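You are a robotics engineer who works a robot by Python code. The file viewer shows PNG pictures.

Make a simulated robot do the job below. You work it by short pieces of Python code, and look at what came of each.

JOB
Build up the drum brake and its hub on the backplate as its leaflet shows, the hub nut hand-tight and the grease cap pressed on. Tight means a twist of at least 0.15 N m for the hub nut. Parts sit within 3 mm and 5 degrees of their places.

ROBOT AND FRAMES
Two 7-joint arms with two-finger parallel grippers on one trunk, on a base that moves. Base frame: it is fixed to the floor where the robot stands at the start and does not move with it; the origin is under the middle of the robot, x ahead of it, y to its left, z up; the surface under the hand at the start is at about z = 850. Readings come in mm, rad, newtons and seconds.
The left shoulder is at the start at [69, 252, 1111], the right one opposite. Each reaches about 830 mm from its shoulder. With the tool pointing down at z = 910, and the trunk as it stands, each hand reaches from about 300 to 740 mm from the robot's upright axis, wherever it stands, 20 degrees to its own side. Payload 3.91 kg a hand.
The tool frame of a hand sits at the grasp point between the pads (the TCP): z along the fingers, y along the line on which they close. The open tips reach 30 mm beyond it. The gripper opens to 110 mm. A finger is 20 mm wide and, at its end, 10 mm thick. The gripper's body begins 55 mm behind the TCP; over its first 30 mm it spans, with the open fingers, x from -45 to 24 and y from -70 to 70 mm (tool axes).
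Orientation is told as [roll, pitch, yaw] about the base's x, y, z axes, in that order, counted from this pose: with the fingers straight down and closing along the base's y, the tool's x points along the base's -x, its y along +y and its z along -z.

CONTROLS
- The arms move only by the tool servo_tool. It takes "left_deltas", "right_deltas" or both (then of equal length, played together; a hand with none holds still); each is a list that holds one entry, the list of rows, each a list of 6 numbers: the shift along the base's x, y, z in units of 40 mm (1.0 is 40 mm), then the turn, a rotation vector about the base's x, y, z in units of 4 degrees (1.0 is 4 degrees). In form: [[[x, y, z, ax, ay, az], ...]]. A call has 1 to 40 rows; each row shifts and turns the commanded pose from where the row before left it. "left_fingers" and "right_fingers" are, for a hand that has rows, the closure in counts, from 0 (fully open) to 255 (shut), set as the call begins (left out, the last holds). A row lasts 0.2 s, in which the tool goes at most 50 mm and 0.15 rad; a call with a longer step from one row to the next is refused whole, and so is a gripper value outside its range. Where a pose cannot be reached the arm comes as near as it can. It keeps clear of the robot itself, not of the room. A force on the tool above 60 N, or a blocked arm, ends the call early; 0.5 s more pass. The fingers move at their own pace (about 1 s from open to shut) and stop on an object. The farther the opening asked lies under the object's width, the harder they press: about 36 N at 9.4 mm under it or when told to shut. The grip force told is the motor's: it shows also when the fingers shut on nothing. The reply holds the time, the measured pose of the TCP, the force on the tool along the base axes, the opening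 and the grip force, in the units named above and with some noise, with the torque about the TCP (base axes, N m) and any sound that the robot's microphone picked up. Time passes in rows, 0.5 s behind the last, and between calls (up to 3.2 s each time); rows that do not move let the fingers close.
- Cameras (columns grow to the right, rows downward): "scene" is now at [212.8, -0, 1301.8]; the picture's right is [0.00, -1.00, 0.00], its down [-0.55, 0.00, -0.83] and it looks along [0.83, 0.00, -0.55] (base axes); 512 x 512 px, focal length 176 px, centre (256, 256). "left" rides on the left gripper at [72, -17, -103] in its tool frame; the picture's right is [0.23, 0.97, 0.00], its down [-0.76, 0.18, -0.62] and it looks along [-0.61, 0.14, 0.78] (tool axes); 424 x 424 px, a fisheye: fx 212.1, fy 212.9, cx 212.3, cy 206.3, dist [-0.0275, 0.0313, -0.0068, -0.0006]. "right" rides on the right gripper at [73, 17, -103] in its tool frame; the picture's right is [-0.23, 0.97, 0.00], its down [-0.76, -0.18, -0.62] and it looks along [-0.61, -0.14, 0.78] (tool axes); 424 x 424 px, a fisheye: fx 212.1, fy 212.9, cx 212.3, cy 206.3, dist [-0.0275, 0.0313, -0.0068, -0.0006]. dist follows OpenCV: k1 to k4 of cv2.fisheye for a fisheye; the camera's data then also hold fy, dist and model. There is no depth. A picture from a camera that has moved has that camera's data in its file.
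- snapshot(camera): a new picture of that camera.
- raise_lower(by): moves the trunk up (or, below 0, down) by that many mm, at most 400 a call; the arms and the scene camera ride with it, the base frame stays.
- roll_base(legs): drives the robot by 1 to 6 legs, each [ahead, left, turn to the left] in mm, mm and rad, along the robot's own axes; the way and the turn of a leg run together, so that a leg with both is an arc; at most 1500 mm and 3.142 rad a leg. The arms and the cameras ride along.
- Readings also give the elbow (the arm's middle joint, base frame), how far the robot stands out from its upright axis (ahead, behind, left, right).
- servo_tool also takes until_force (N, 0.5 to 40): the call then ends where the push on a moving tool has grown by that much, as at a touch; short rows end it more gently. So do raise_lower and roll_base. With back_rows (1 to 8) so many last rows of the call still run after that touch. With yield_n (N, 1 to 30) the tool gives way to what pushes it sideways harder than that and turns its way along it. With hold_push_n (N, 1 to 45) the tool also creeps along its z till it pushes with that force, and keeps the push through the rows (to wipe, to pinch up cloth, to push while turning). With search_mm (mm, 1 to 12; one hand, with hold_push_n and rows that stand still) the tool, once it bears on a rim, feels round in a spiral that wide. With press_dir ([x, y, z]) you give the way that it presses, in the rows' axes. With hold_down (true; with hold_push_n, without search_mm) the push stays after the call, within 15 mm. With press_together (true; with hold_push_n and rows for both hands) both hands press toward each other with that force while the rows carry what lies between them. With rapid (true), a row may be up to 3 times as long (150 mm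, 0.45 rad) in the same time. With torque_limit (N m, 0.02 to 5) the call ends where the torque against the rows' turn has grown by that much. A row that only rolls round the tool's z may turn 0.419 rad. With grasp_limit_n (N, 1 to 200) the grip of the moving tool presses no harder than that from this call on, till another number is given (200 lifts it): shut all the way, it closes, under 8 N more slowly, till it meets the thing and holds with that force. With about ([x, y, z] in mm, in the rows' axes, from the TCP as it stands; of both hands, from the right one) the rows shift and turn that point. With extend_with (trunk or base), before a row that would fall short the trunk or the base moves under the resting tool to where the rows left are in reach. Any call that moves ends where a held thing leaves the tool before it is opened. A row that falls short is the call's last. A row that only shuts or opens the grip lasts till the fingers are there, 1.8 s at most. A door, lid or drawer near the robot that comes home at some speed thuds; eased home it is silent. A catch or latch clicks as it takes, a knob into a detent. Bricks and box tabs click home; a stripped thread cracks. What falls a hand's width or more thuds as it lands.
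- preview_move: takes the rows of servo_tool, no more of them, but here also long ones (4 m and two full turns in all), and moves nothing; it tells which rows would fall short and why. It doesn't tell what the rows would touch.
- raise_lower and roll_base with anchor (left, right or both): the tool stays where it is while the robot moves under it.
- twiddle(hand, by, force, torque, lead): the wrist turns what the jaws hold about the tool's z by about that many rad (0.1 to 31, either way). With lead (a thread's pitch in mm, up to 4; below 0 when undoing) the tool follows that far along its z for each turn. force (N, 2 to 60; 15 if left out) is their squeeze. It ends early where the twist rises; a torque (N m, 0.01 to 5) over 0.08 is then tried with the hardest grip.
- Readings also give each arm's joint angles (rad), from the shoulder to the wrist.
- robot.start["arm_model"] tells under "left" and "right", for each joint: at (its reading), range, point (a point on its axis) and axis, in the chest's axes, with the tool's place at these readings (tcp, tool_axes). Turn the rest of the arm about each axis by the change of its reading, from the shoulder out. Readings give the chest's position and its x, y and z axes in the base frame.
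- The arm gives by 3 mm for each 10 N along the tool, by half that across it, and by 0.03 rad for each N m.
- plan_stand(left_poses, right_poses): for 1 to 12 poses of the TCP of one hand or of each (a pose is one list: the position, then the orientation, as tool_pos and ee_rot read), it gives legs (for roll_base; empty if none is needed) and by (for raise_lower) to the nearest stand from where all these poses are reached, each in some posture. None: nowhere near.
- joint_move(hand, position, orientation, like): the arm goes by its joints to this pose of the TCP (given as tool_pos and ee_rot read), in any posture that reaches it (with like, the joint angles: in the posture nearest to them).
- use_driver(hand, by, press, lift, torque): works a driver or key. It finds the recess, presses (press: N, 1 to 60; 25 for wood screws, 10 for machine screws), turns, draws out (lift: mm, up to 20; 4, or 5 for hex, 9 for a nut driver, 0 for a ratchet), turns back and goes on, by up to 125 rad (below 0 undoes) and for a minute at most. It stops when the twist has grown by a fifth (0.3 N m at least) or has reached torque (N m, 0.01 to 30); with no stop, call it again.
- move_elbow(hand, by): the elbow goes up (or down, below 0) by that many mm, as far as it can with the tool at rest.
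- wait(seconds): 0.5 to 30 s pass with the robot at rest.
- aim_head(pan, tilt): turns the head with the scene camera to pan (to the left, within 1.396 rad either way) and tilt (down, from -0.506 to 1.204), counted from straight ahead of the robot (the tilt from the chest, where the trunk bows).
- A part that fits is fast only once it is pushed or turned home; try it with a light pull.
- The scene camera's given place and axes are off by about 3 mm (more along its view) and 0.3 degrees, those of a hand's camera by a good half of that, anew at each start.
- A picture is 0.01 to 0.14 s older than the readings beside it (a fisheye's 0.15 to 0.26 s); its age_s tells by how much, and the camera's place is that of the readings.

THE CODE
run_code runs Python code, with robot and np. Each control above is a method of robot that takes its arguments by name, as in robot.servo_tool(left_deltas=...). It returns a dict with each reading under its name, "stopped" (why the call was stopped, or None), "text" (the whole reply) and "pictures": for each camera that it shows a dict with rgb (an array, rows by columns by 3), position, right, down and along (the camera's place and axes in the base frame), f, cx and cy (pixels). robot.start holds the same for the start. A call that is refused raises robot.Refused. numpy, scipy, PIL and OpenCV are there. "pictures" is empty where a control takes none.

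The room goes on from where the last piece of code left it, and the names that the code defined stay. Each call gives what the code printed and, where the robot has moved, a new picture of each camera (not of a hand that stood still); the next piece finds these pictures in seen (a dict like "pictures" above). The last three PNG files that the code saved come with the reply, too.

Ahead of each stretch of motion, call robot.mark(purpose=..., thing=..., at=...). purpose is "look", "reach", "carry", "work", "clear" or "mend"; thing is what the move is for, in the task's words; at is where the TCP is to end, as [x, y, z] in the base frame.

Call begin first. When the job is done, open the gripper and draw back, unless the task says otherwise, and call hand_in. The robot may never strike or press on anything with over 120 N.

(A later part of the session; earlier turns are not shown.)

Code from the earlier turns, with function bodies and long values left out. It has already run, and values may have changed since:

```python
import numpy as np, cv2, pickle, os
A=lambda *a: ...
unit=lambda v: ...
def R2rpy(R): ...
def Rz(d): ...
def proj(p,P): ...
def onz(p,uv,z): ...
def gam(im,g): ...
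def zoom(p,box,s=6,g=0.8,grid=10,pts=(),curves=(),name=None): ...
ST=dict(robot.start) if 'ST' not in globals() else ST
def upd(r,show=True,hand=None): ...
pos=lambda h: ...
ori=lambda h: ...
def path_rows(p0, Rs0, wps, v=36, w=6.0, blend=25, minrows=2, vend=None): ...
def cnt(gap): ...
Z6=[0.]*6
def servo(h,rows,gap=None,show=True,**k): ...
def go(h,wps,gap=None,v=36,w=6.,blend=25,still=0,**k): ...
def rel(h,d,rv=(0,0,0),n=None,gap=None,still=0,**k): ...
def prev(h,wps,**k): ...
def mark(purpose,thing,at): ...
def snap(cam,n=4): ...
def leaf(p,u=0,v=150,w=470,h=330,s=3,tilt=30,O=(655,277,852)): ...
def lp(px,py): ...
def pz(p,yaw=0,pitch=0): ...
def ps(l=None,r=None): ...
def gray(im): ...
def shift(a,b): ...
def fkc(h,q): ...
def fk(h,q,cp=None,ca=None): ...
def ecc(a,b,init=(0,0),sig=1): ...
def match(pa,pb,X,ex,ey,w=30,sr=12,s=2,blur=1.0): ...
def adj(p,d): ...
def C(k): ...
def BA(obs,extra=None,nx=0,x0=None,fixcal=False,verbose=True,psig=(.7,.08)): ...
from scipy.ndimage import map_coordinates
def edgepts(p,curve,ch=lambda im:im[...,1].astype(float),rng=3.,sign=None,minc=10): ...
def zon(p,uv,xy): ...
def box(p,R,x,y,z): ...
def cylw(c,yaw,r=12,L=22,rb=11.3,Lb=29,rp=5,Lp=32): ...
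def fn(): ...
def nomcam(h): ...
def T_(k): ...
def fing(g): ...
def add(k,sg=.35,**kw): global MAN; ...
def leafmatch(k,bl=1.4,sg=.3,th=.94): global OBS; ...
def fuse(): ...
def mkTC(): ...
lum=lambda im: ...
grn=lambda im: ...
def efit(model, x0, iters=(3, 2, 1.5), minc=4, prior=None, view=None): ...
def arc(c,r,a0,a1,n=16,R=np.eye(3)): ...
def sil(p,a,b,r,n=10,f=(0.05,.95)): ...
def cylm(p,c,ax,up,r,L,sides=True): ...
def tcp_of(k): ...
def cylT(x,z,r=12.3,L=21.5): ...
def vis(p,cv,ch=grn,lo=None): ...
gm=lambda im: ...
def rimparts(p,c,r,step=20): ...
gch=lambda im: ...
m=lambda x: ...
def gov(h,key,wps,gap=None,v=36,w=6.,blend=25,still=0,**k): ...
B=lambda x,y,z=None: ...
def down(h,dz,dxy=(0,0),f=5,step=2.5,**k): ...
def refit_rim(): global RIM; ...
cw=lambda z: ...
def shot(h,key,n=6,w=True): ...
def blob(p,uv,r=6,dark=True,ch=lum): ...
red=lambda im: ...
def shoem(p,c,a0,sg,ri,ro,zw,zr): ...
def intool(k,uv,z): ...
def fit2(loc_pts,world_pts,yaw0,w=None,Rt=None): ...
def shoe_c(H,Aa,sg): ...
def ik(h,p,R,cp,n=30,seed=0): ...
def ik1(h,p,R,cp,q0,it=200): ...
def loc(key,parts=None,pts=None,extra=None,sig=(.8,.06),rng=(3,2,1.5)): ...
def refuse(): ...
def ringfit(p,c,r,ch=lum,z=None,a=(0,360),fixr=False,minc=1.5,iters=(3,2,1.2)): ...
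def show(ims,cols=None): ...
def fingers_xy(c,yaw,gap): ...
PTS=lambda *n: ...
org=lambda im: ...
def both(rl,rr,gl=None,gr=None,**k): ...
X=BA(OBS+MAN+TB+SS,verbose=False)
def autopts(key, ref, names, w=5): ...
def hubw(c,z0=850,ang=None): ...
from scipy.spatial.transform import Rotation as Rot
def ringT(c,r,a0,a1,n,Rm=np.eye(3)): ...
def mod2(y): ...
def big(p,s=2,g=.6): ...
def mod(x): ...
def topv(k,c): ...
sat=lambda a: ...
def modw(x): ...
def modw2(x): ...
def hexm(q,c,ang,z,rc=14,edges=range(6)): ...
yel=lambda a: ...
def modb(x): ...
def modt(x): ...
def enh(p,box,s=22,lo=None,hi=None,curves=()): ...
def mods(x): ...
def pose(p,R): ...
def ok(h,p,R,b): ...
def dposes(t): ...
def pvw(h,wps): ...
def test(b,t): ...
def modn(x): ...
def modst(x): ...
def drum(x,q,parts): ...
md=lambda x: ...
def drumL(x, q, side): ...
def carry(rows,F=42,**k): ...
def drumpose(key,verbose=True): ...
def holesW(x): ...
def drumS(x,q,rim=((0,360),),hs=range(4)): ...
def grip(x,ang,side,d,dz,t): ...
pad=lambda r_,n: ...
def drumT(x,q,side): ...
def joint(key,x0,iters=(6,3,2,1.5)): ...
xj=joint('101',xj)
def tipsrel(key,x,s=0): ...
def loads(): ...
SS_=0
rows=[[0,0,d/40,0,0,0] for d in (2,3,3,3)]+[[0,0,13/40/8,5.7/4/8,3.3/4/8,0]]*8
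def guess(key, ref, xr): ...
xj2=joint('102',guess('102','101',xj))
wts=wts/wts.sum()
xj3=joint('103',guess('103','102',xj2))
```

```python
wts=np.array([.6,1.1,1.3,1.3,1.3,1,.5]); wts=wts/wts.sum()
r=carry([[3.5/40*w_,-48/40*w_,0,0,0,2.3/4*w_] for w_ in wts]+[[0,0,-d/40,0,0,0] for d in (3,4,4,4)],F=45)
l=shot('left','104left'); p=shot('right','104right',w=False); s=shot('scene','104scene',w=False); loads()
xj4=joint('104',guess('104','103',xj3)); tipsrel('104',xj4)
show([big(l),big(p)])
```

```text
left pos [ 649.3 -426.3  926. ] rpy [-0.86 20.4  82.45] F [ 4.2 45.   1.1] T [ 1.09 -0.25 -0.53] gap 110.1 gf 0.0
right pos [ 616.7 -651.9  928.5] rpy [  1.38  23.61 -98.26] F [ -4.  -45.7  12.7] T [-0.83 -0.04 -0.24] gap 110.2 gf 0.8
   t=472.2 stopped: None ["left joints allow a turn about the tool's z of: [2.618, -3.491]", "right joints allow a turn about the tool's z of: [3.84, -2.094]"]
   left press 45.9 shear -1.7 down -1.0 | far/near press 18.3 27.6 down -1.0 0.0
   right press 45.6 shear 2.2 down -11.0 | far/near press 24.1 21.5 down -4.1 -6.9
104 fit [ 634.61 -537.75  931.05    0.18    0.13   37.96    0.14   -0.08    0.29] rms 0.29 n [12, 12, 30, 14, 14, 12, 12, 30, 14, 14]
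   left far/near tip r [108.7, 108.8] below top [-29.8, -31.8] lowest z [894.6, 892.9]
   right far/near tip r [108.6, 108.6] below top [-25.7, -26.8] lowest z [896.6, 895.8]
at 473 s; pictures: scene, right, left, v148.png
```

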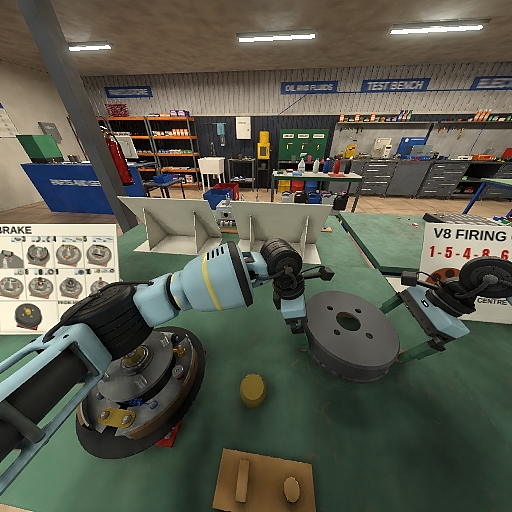

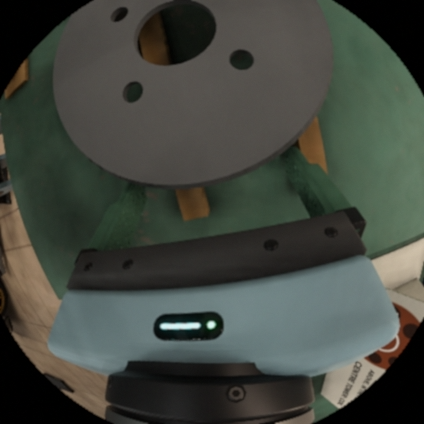

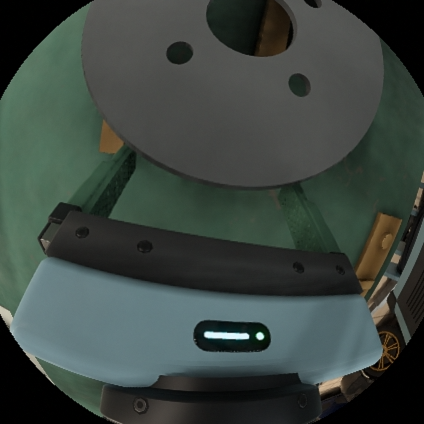

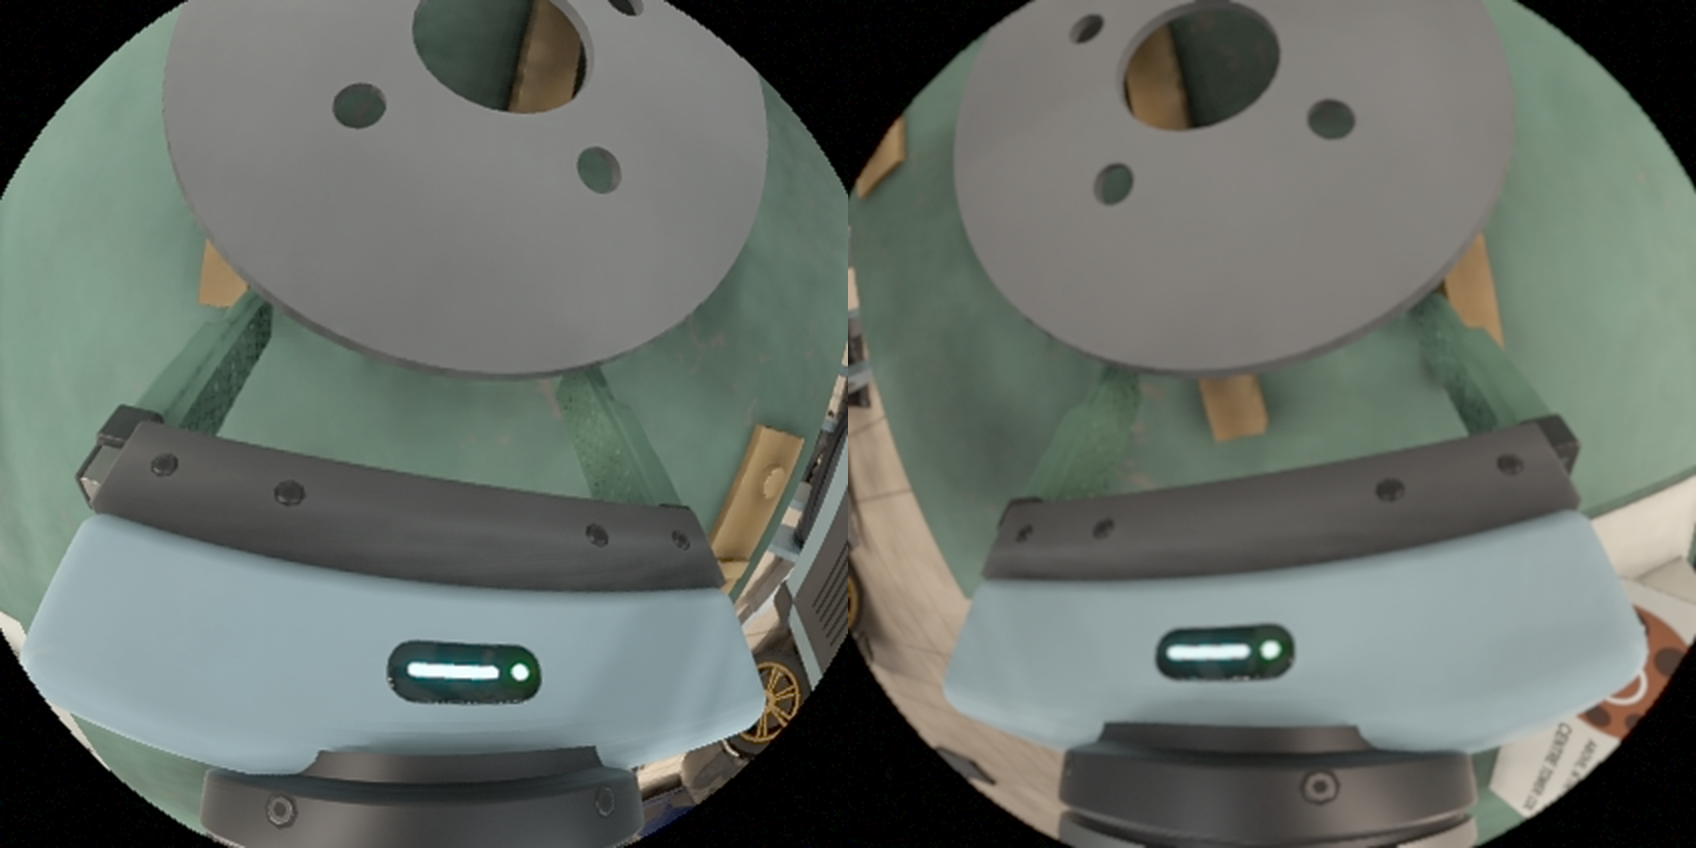

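```python
u83=Rz(83)@A(1,0,0); w83=Rz(83)@A(0,-1,0)
rl=[np.r_[u83*d/40,0,0,0]+A(0,0,z/40,0,0,0) for d,z in ((7,0),(7,0),(5,-2))]
rr=[np.r_[-u83*d/40,0,0,0]+A(0,0,z/40,0,0,0) for d,z in ((7,3),(7,2),(5,-2))]
r=both([list(map(float,q)) for q in rl],[list(map(float,q)) for q in rr])
l=shot('left','105left'); p=shot('right','105right',w=False); s=shot('scene','105scene',w=False)
xj5=joint('105',xj4); tipsrel('105',xj5)
show([zoom(C('105left'),(85,100,325,230),s=4,g=.6),zoom(C('105right'),(100,100,340,230),s=4,g=.6)])
c=xj5[:3]
show([zoom(s,(290,300,420,400),s=12,g=.55,curves=[arc(A(c[0],c[1],870),110.5,90,270,60),arc(A(c[0],c[1],878),110.5,90,270,60),arc(A(c[0],c[1],927),108,90,270,60)])])
```

```text
left pos [ 646.7 -423.3  923.8] rpy [-1.03 23.55 83.14] F [2.5 3.6 0. ] T [ 0.08 -0.04  0.26] gap 110.0 gf 0.1
right pos [ 616.3 -653.5  925.8] rpy [  0.74  25.67 -97.57] F [ 1.4 -4.5 -1.1] T [-0.06 -0.05 -0.29] gap 110.1 gf 0.1
   t=473.8 stopped: None ["left joints allow a turn about the tool's z of: [2.618, -3.665]", "right joints allow a turn about the tool's z of: [3.84, -2.094]"]
105 fit [ 634.57 -538.09  930.85    0.09    0.11   38.17   -0.05   -0.13   -0.24] rms 0.27 n [12, 12, 30, 14, 13, 12, 12, 30, 14, 14]
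   left far/near tip r [108.8, 110.0] below top [-29.7, -31.6] lowest z [892.8, 891.2]
   right far/near tip r [108.5, 111.4] below top [-27.1, -28.7] lowest z [895.1, 893.8]
at 474 s; pictures: scene, left, v149.png, v150.png
```

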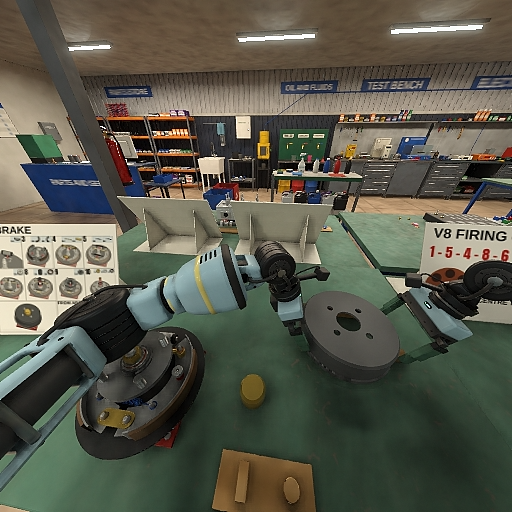

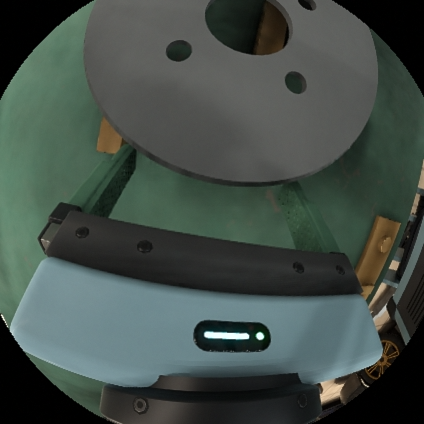

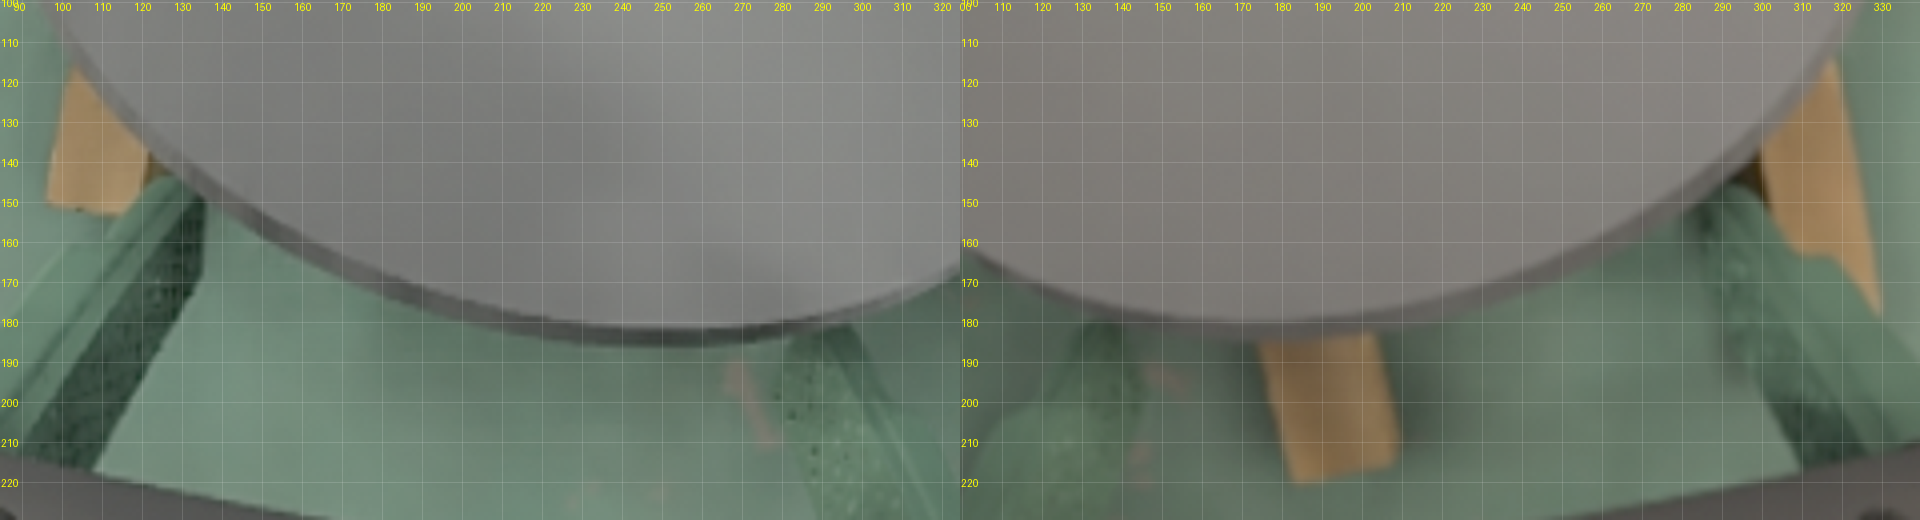

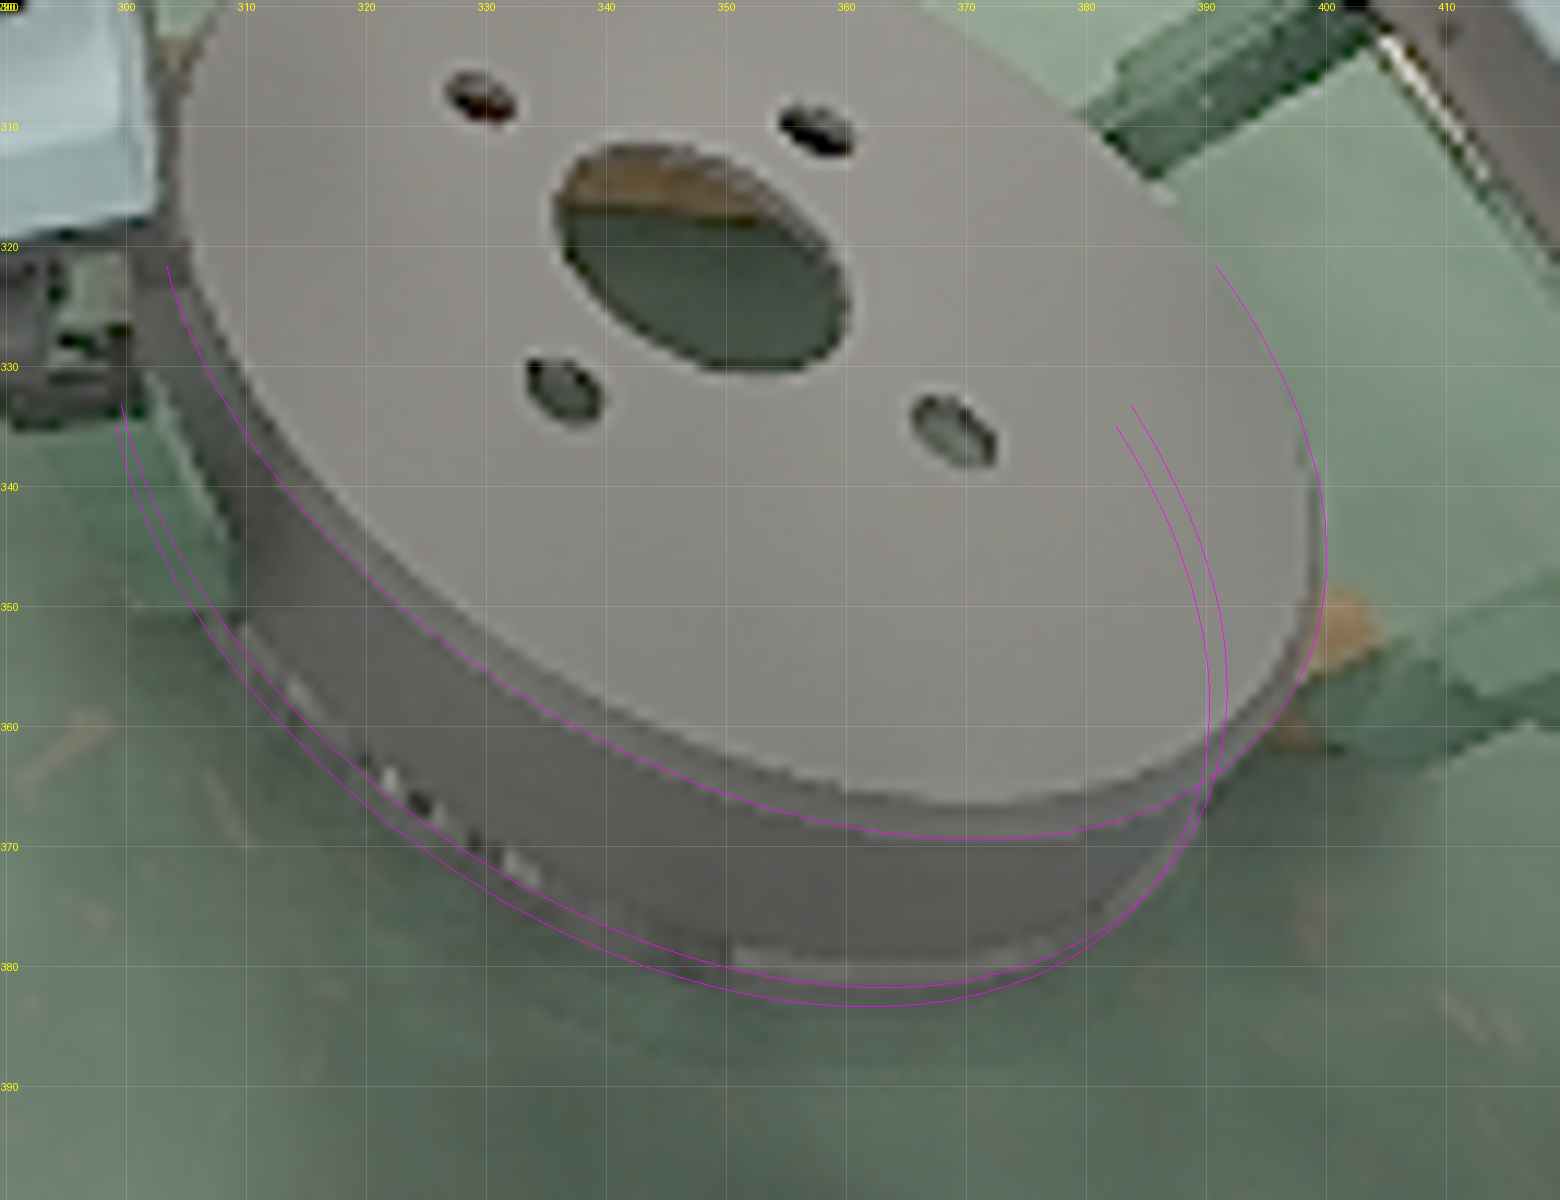

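```python
c=xj5[:3].copy()
for k,uv in (('105left',(121.5,138)),('105right',(299.5,137)),('105right',(174,186)),('105right',(183,220.5)),('105right',(209.5,215))):
    v=onz(C(k),uv,870)-c; print(k,uv,'across %.1f along %.1f'%(v@w83,v@u83))
xl=np.r_[c,0,0,38.1]
T,R=tcp_of('105left'); rl=path_rows(T,R,[grip(xl,83,1,127,-16,28),grip(xl,83,1,127,-41,28)],12,6,6)
T,R=tcp_of('105right'); rr=path_rows(T,R,[grip(xl,83,-1,127,-16,28),grip(xl,83,-1,127,-41,28)],12,6,6)
print(len(rl),len(rr),grip(xl,83,1,127,-41,28)[0],grip(xl,83,-1,127,-41,28)[0])
n=max(len(rl),len(rr)); print(robot.preview_move(left_deltas=[pad(rl,n)+[[0,0,-.2,0,0,0]]],right_deltas=[pad(rr,n)+[[0,0,-.2,0,0,0]]])['text'])
```

```text
105left (121.5, 138) across 77.4 along 92.2
105right (299.5, 137) across 77.5 along -89.2
105right (174, 186) across -42.2 along -109.5
105right (183, 220.5) across -42.1 along -142.6
105right (209.5, 215) across -16.6 along -142.2
6 6 [ 650.05 -412.03  889.85] [ 619.09 -664.14  889.85]
every row is in reach
at 474 s; pictures: scene
```

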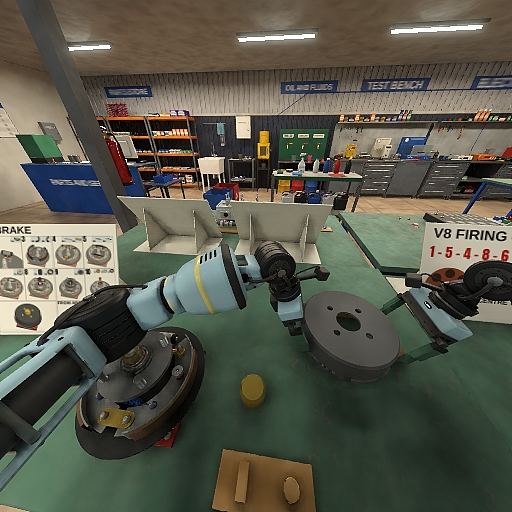

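```python
r=both(rl,rr)
l=shot('left','106left'); p=shot('right','106right',w=False); s=shot('scene','106scene',w=False)
print(ST['left_mean force'],ST['right_mean force'])
show([big(l),big(p)])
try:
    xj6=joint('106',xj5); tipsrel('106',xj6)
except Exception as e: print(e)
for h in ('left','right'): print(h,tcp_of('106'+h)[0],np.degrees(R2rpy(tcp_of('106'+h)[1])))
```

```text
left pos [ 650.4 -417.4  924.4] rpy [-1.66 26.93 81.47] F [0.1 0.5 0.3] T [ 0.    0.03 -0.03] gap 110.0 gf 0.1
right pos [ 617.8 -661.2  917.5] rpy [  0.    27.79 -96.54] F [ 0.7  0.  -0.9] T [-0.02  0.01  0.01] gap 110.1 gf 0.1
   t=476.2 stopped: stopped in row 4 (left hand): the arm was blocked (forearm on something outside); the commanded pose is now the measured one ["left joints allow a turn about the tool's z of: [2.443, -3.491]", "right joints allow a turn about the tool's z of: [4.014, -1.92]", 'the left forearm leant on something, up to 84 N', 'hardest press of base, trunk or arm so far: 81 N', 'stops so far: 1', 'stopped in row 4 (left hand): the arm was blocked (forearm on something outside); the commanded pose is now the measured one']
[-0.16, -0.11, -0.47] [0.24, -0.17, 0.44]
106 fit [ 634.34 -538.27  930.99    0.13    0.07   38.11    0.03    0.44   -0.44] rms 0.31 n [12, 12, 30, 14, 14, 12, 12, 30, 14, 14]
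   left far/near tip r [113.0, 113.5] below top [-27.4, -30.5] lowest z [894.2, 891.3]
   right far/near tip r [113.1, 116.1] below top [-36.5, -36.7] lowest z [885.3, 885.3]
left [ 649.55 -417.19  924.01] [-1.67 26.96 81.5 ]
right [ 617.03 -660.79  916.53] [  0.    27.72 -96.57]
at 477 s; hardest press of base, trunk or arm so far: 81 N; pictures: scene, right, left, v151.png
```

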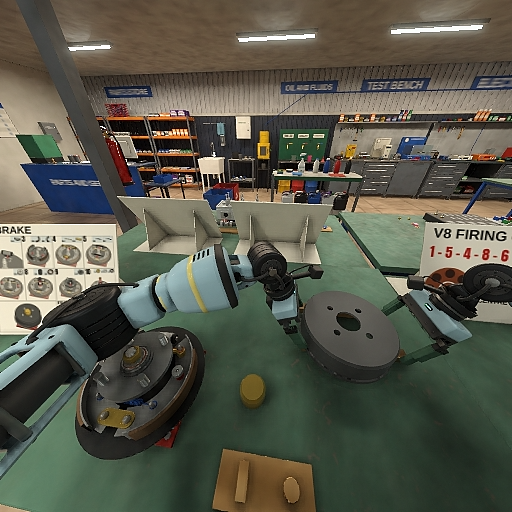

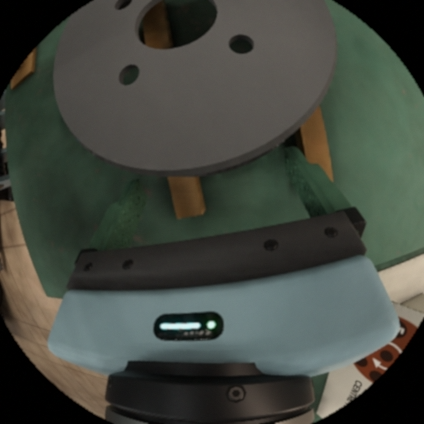

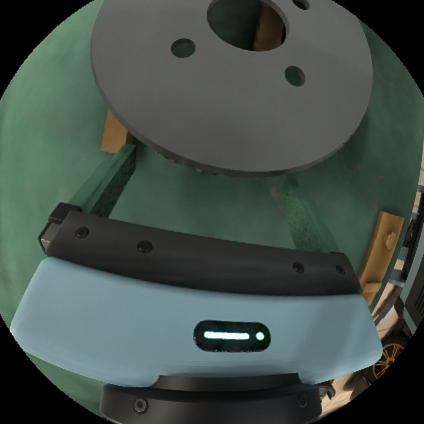

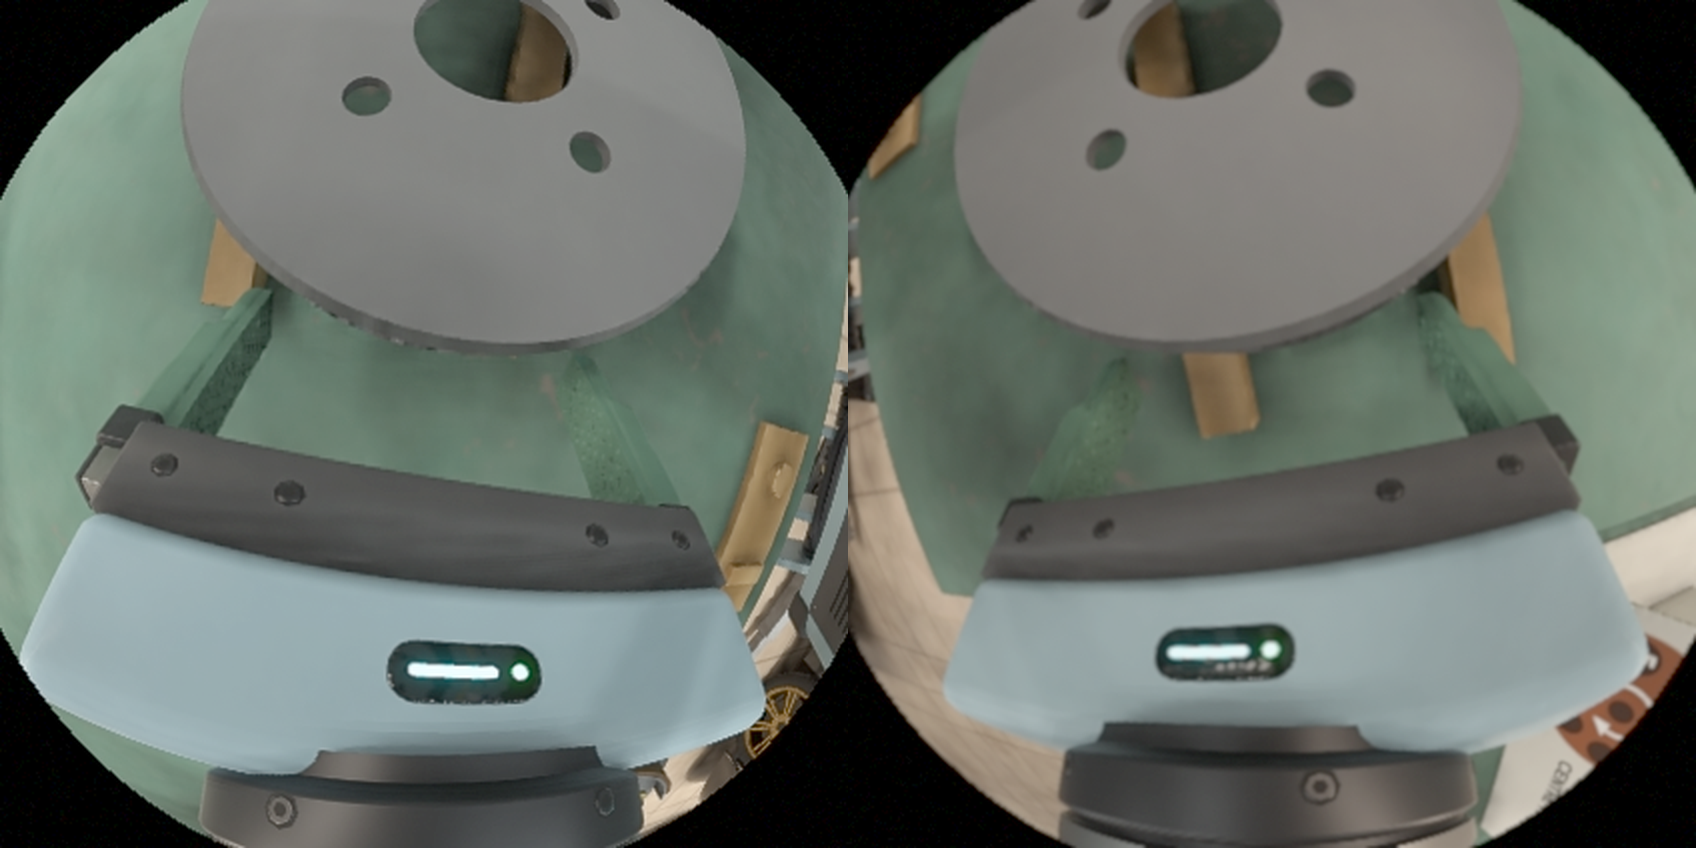

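```python
print(ST['left_elbow'],ST['right_elbow'],ST['left_joint angles'],ST['chest position'],ST['trunk travel left (down, up)'])
show([zoom(s,(30,230,290,470),s=6)])
```

```text
[547.1, -45.0, 1047.0] [327.7, -879.2, 1088.1] [1.847, 0.119, -1.344, 1.468, -1.649, 1.299, -0.421] [204.9, -310.7, 1125.5] [-380.0, 135.0]
at 477 s; hardest press of base, trunk or arm so far: 81 N; pictures: v152.png
```

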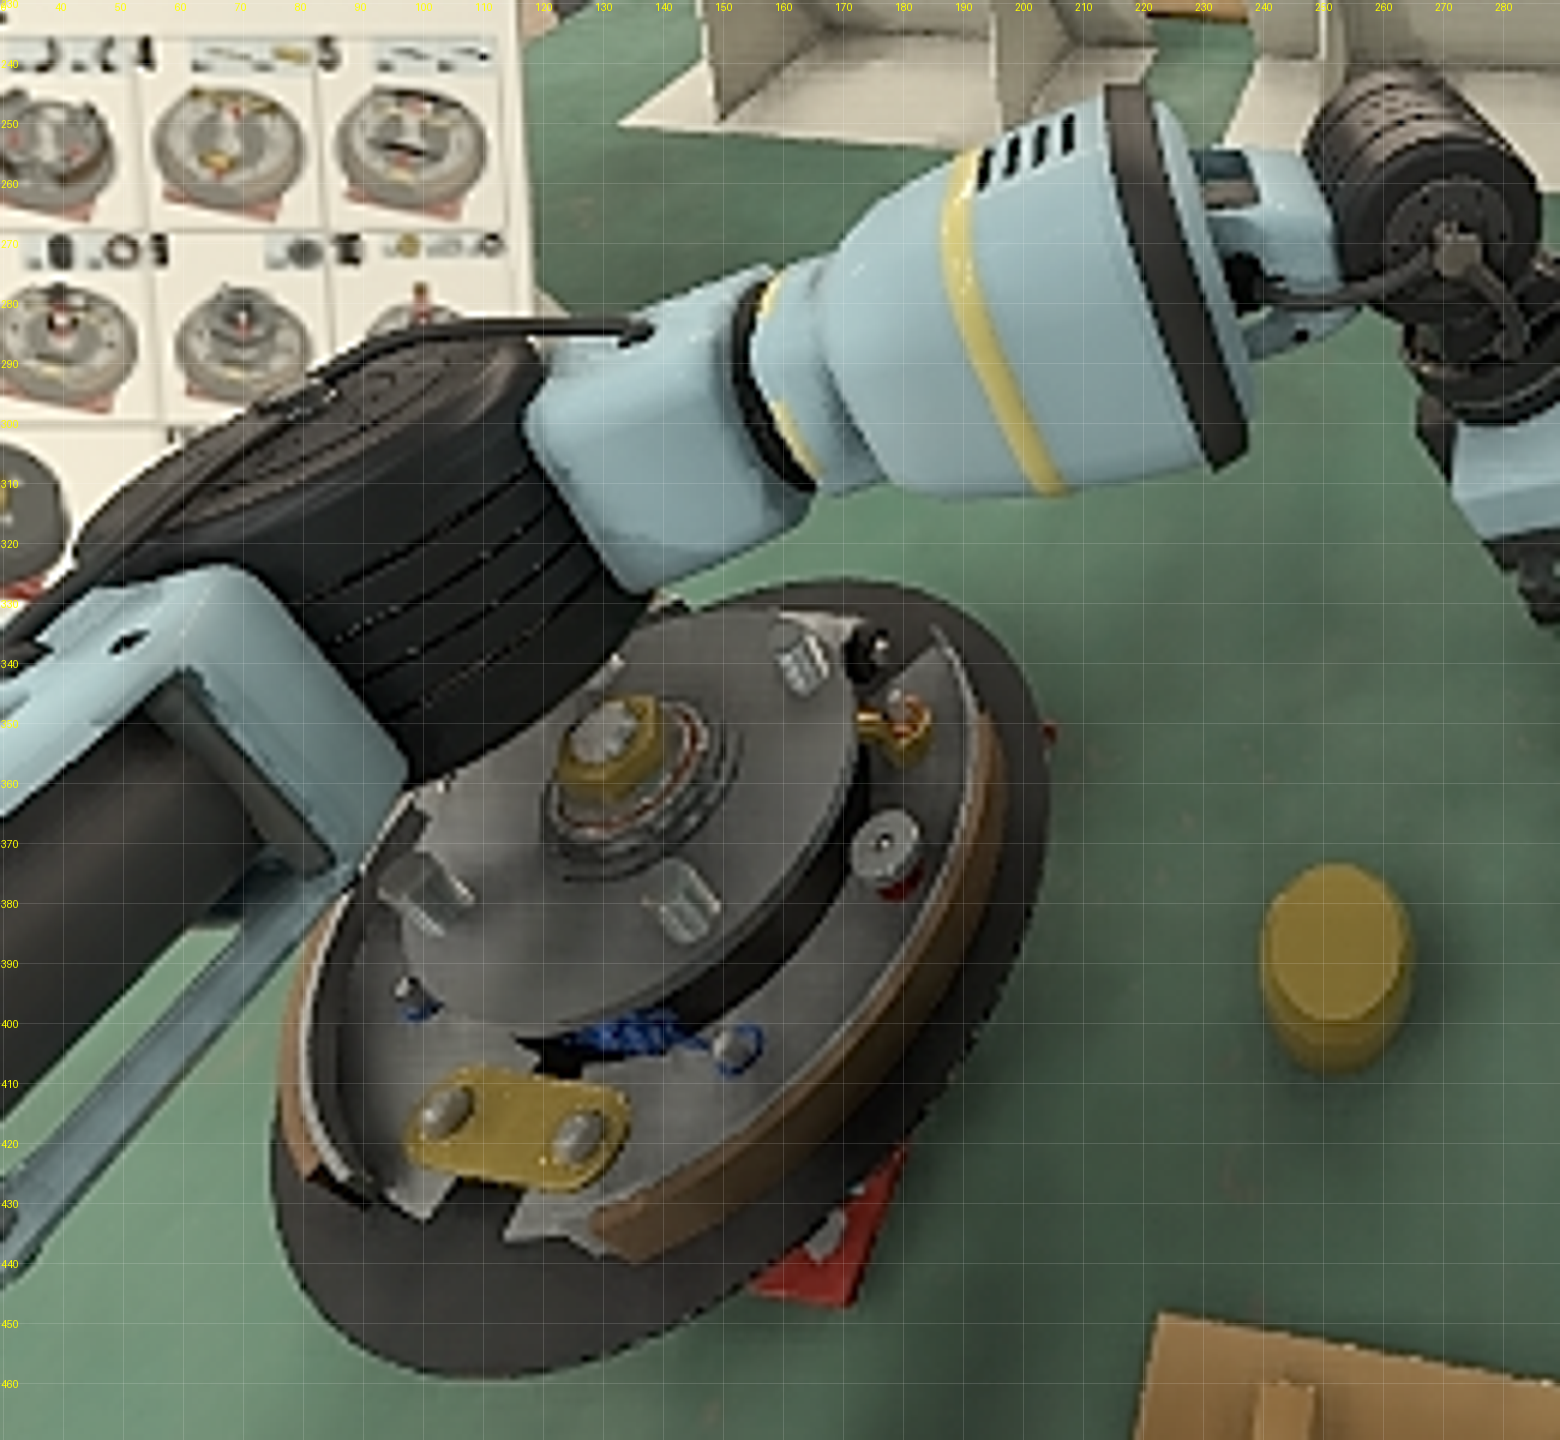

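```python
mark('mend','left elbow clear of the hub',[650,-417,924])
r=robot.move_elbow(hand='left',by=115); upd(r)
print(r['stopped'],ST['left_elbow'],ST['left_joint angles'])
l=shot('left','107left'); p=shot('right','107right',w=False); s=shot('scene','107scene',w=False)
xj7=joint('107',xj6); tipsrel('107',xj7)
show([zoom(C('93scene'),(65,315,215,470),s=6),zoom(s,(65,315,215,470),s=6)])
```

```text
left pos [ 650.6 -417.3  923.9] rpy [-1.55 26.93 81.59] F [-0.4  0.4  0.9] T [-0.03  0.01  0.  ] gap 110.0 gf 0.1
right pos [ 617.1 -661.1  916.2] rpy [ -0.11  27.79 -96.54] F [-0.2 -0.3  0.6] T [-0.01 -0.03 -0.03] gap 110.1 gf 0.1
   t=478.2 stopped: None ['hardest press of base, trunk or arm so far: 81 N', 'stops so far: 1']
None [552.8, -52.4, 1157.8] [2.211, 0.108, -1.845, 1.463, -1.194, 0.895, -0.492]
107 fit [ 634.41 -538.11  930.76    0.21   -0.02   38.08   -0.12    0.21   -0.23] rms 0.30 n [12, 12, 30, 14, 14, 12, 12, 30, 14, 14]
   left far/near tip r [112.9, 113.5] below top [-27.7, -30.6] lowest z [894.1, 891.2]
   right far/near tip r [113.0, 116.2] below top [-36.7, -36.7] lowest z [884.6, 884.6]
at 479 s; hardest press of base, trunk or arm so far: 81 N; pictures: scene, v153.png
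```

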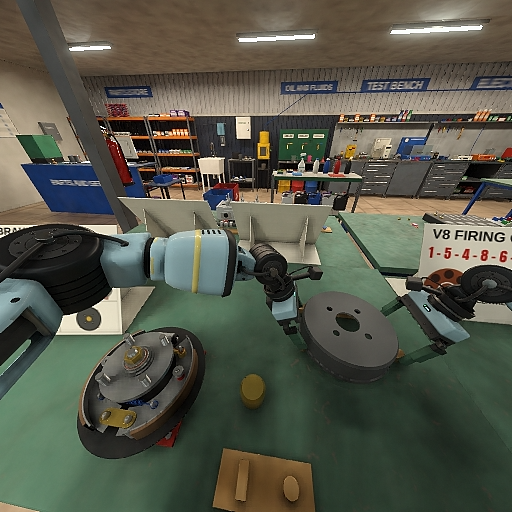

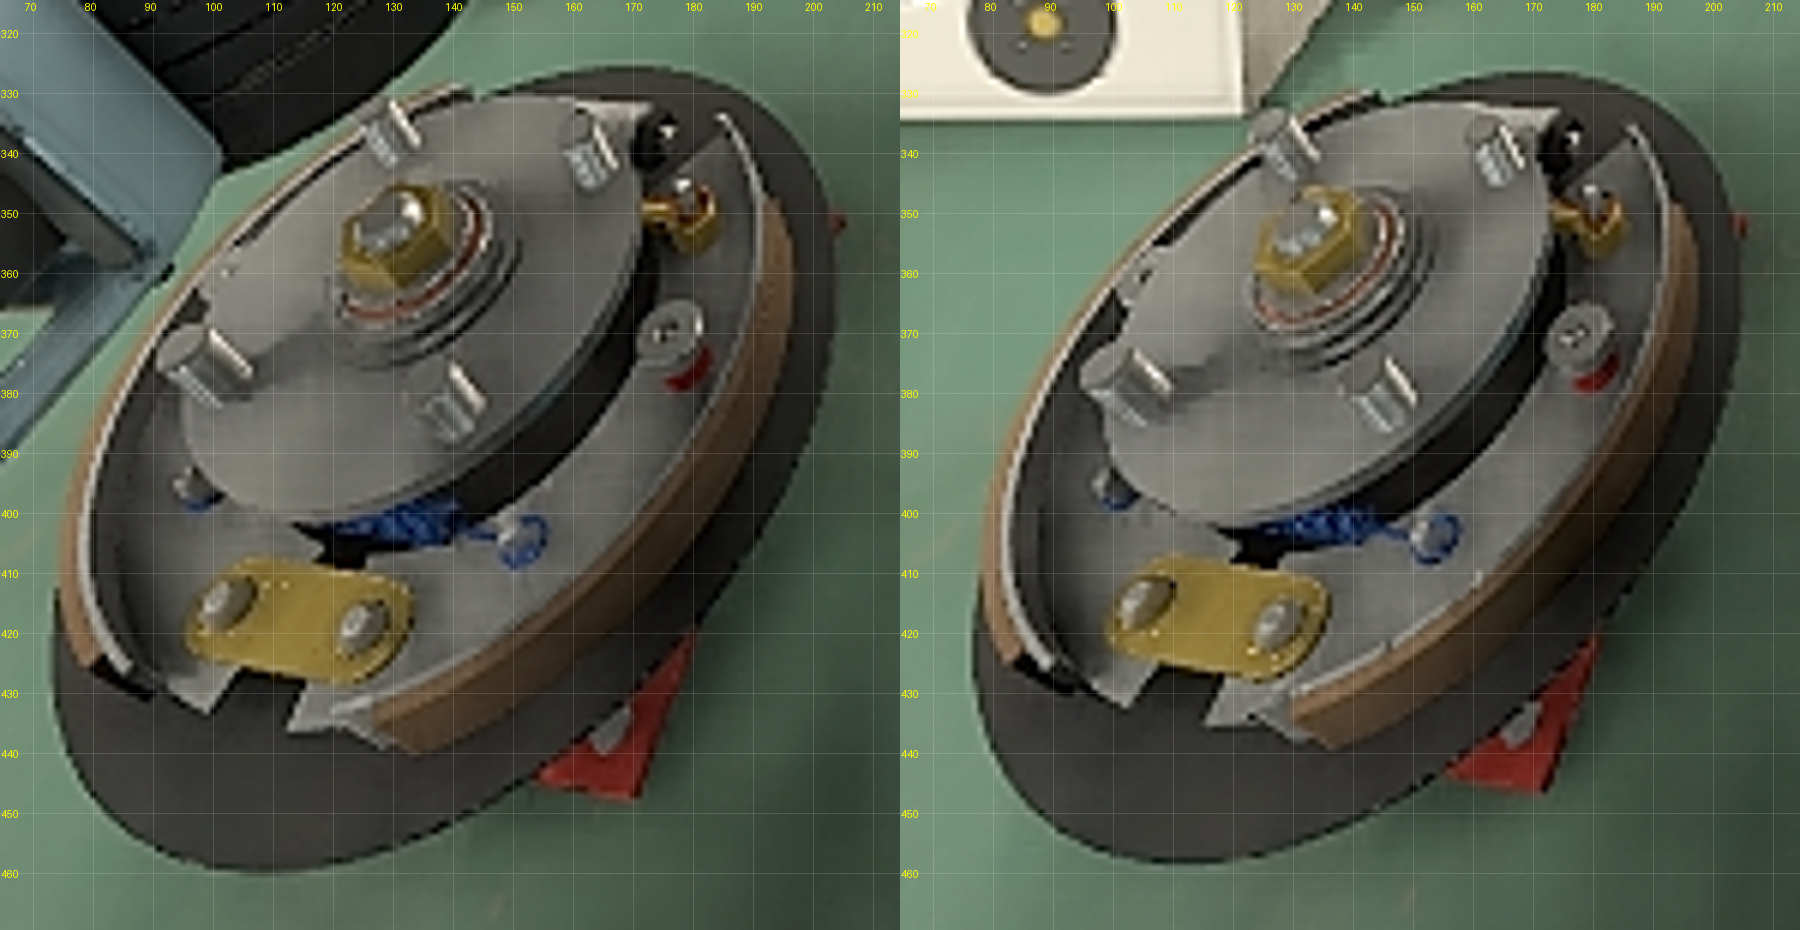

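```python
def stc(ang,z=985,r=5.3): return [arc(A(528.4,-90.07,z)+50*A(np.cos(np.radians(ang+90*k)),np.sin(np.radians(ang+90*k)),0),r,0,360,20) for k in range(4)]
nm=['ancL','ancR','hdR','RpegT','Rpeg2','sp','Lpeg2']
for k in ('93scene','107scene'):
    print(k,[np.round(proj(C(k),X[n][None])[0],1) for n in nm])
show([enh(C('93scene'),(85,322,190,425),s=9,curves=stc(38.5)),enh(C('107scene'),(87,322,192,425),s=9,curves=stc(38.5))])
```

```text
93scene [array([100.5, 414.3]), array([123.3, 418.2]), array([175.9, 370.2]), array([177.5, 345.5]), array([148.9, 403.2]), array([127.9, 350.5]), array([ 95.3, 394.2])]
107scene [array([103.8, 413.8]), array([126.1, 417.7]), array([177.3, 370.6]), array([178.8, 346.2]), array([151.1, 402.9]), array([130.4, 351.3]), array([ 98.5, 394.1])]
at 479 s; hardest press of base, trunk or arm so far: 81 N; pictures: v154.png
```

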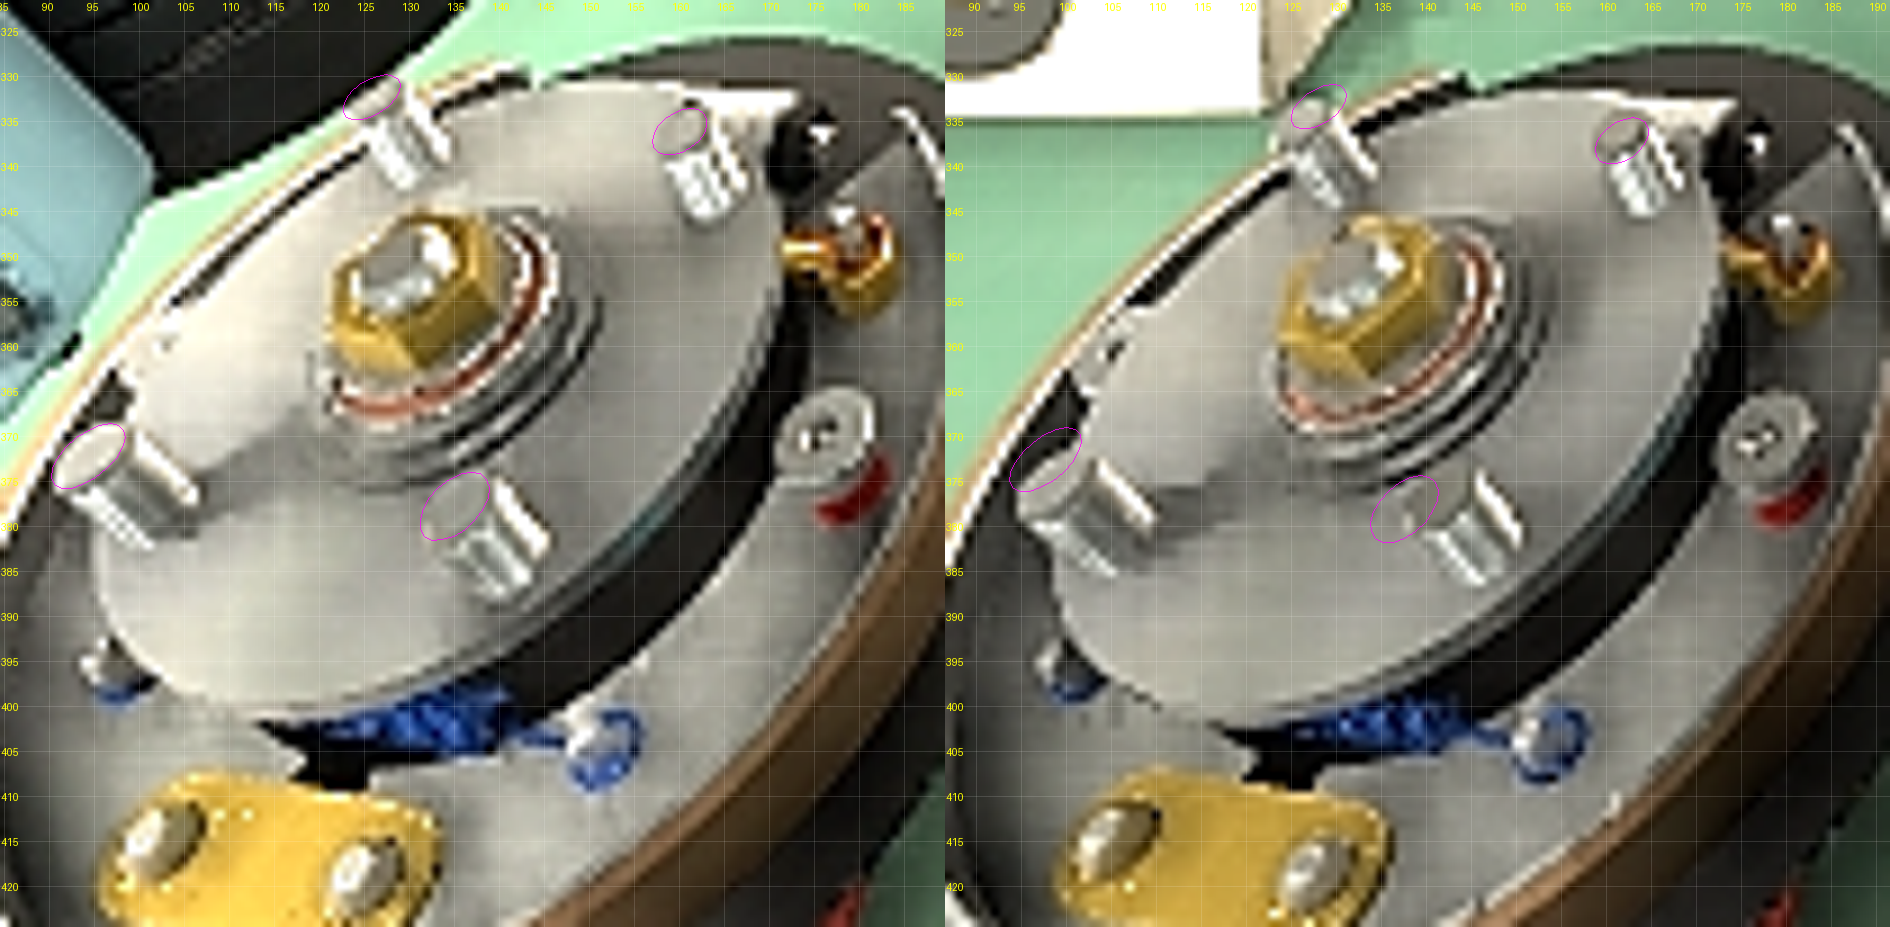

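```python
def patch(q,Pc,half=(11,18)):
    v=unit(q['position']-Pc); e1=unit(np.cross([0,0,1],v)); gs,gz=np.meshgrid(np.arange(-half[0],half[0]+.1,.5),np.arange(-half[1],half[1]+.1,.5))
    Pw=Pc+gs[...,None]*e1+gz[...,None]*A(0,0,1); uv=proj(q,Pw.reshape(-1,3))
    return map_coordinates(cv2.GaussianBlur(lum(q['rgb']),(0,0),.6),[uv[:,1],uv[:,0]],order=3)
def ncc(a,b): a=a-a.mean(); b=b-b.mean(); return a@b/np.linalg.norm(a)/np.linalg.norm(b)
from scipy.optimize import minimize
def track(qa,qb,Pa,Pb0,half=(8,14)):
    pa=patch(qa,Pa,half); r_=minimize(lambda d:-ncc(pa,patch(qb,Pb0+A(d[0],d[1],0),half)),[0,0],method='Nelder-Mead',options=dict(initial_simplex=[[0,0],[1.5,0],[0,1.5]],xatol=.02,fatol=1e-5)); return Pb0+A(r_.x[0],r_.x[1],0),-r_.fun
HC=A(528.4,-90.07,0); sP=lambda ang,k,z=974:HC+A(0,0,z)+50*A(np.cos(np.radians(ang+90*k)),np.sin(np.radians(ang+90*k)),0)
def hubangle(ka,kb,a0=44):
    qa,qb=C(ka),C(kb); Pn=[];cc=[]
    for k in range(4):
        q_,c_=track(qa,qb,sP(38.5,k),sP(a0,k)); Pn.append(q_); cc.append(round(c_,2))
    Pn=np.array(Pn); d=Pn-Pn.mean(0); an=np.degrees(np.arctan2(d[:,1],d[:,0]))%90
    print(ka,kb,'centre',Pn.mean(0)[:2],'angles',an.round(1),an.mean().round(2),cc)
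for ka in ('93scene','94scene','96scene','99scene'): hubangle(ka,'107scene')
hubangle('93scene','99scene',38.5)
```

```text
93scene 107scene centre [527.58 -91.09] angles [43.8 43.9 43.8 42.9] 43.61 [np.float64(0.77), np.float64(0.91), np.float64(0.79), np.float64(0.91)]
94scene 107scene centre [528.37 -90.15] angles [42.5 38.6 43.9 41.6] 41.66 [np.float64(0.17), np.float64(0.66), np.float64(0.85), np.float64(0.85)]
96scene 107scene centre [529.89 -88.92] angles [43.  35.4 43.6 40.2] 40.55 [np.float64(0.19), np.float64(0.68), np.float64(0.71), np.float64(0.85)]
99scene 107scene centre [530.7  -90.51] angles [45.7 46.5 41.9 51.1] 46.28 [np.float64(0.86), np.float64(0.84), np.float64(0.82), np.float64(0.28)]
93scene 99scene centre [532.01 -88.37] angles [39.8 43.4 37.6 51.5] 43.09 [np.float64(0.84), np.float64(0.89), np.float64(0.94), np.float64(0.1)]
at 479 s; hardest press of base, trunk or arm so far: 81 N; pictures: none, as the robot has not moved
```

```python
mark('mend','drum',[648.5,-424,884])
xl=np.r_[xj7[:3],0,0,38.1]
T,R=tcp_of('107left'); rl=path_rows(T,R,[grip(xl,83,1,124,-22,28),grip(xl,83,1,124,-41,28)],10,6,6)
T,R=tcp_of('107right'); rr=path_rows(T,R,[grip(xl,83,-1,124,-24,28),grip(xl,83,-1,124,-41,28)],8,6,6)
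r=both(rl,rr)
l=shot('left','108left'); p=shot('right','108right',w=False); s=shot('scene','108scene',w=False)
print(ST['left_mean force'],ST['right_mean force'],ST['left_elbow'],ST['right_elbow'])
show([big(l),big(p)])
try:
    xj8=joint('108',xj7); tipsrel('108',xj8)
except Exception as e: print(e)
for h in ('left','right'): print(h,tcp_of('108'+h)[0],np.degrees(R2rpy(tcp_of('108'+h)[1])))
```

```text
left pos [ 650.2 -416.3  890.2] rpy [-0.29 28.19 83.08] F [ 0.3 -0.3 -0.1] T [-0.05  0.    0.03] gap 110.0 gf 0.1
right pos [ 619.9 -661.   889.8] rpy [ -0.06  28.13 -97.12] F [-0.3 -0.6 -0.2] T [ 0.01 -0.04 -0.03] gap 110.1 gf 0.0
   t=480.4 stopped: None ["left joints allow a turn about the tool's z of: [2.443, -4.014]", "right joints allow a turn about the tool's z of: [4.014, -1.92]", 'hardest press of base, trunk or arm so far: 81 N', 'stops so far: 1']
[0.38, -0.05, 0.22] [0.32, -0.37, -0.11] [554.4, -48.4, 1139.1] [327.1, -877.5, 1084.8]
108 fit [ 634.54 -538.74  931.12   -0.01   -0.07   38.12   -0.22   -0.34   -0.04] rms 0.34 n [12, 12, 19, 7, 14, 12, 12, 23, 14, 8]
   left far/near tip r [114.9, 114.6] below top [-63.0, -63.3] lowest z [858.7, 858.2]
   right far/near tip r [114.6, 114.7] below top [-63.1, -62.9] lowest z [858.7, 858.8]
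left [ 649.41 -416.33  889.65] [-0.29 28.18 83.01]
right [ 619.42 -661.03  889.9 ] [ -0.04  28.19 -97.15]
at 481 s; hardest press of base, trunk or arm so far: 81 N; pictures: scene, right, left, v155.png
```

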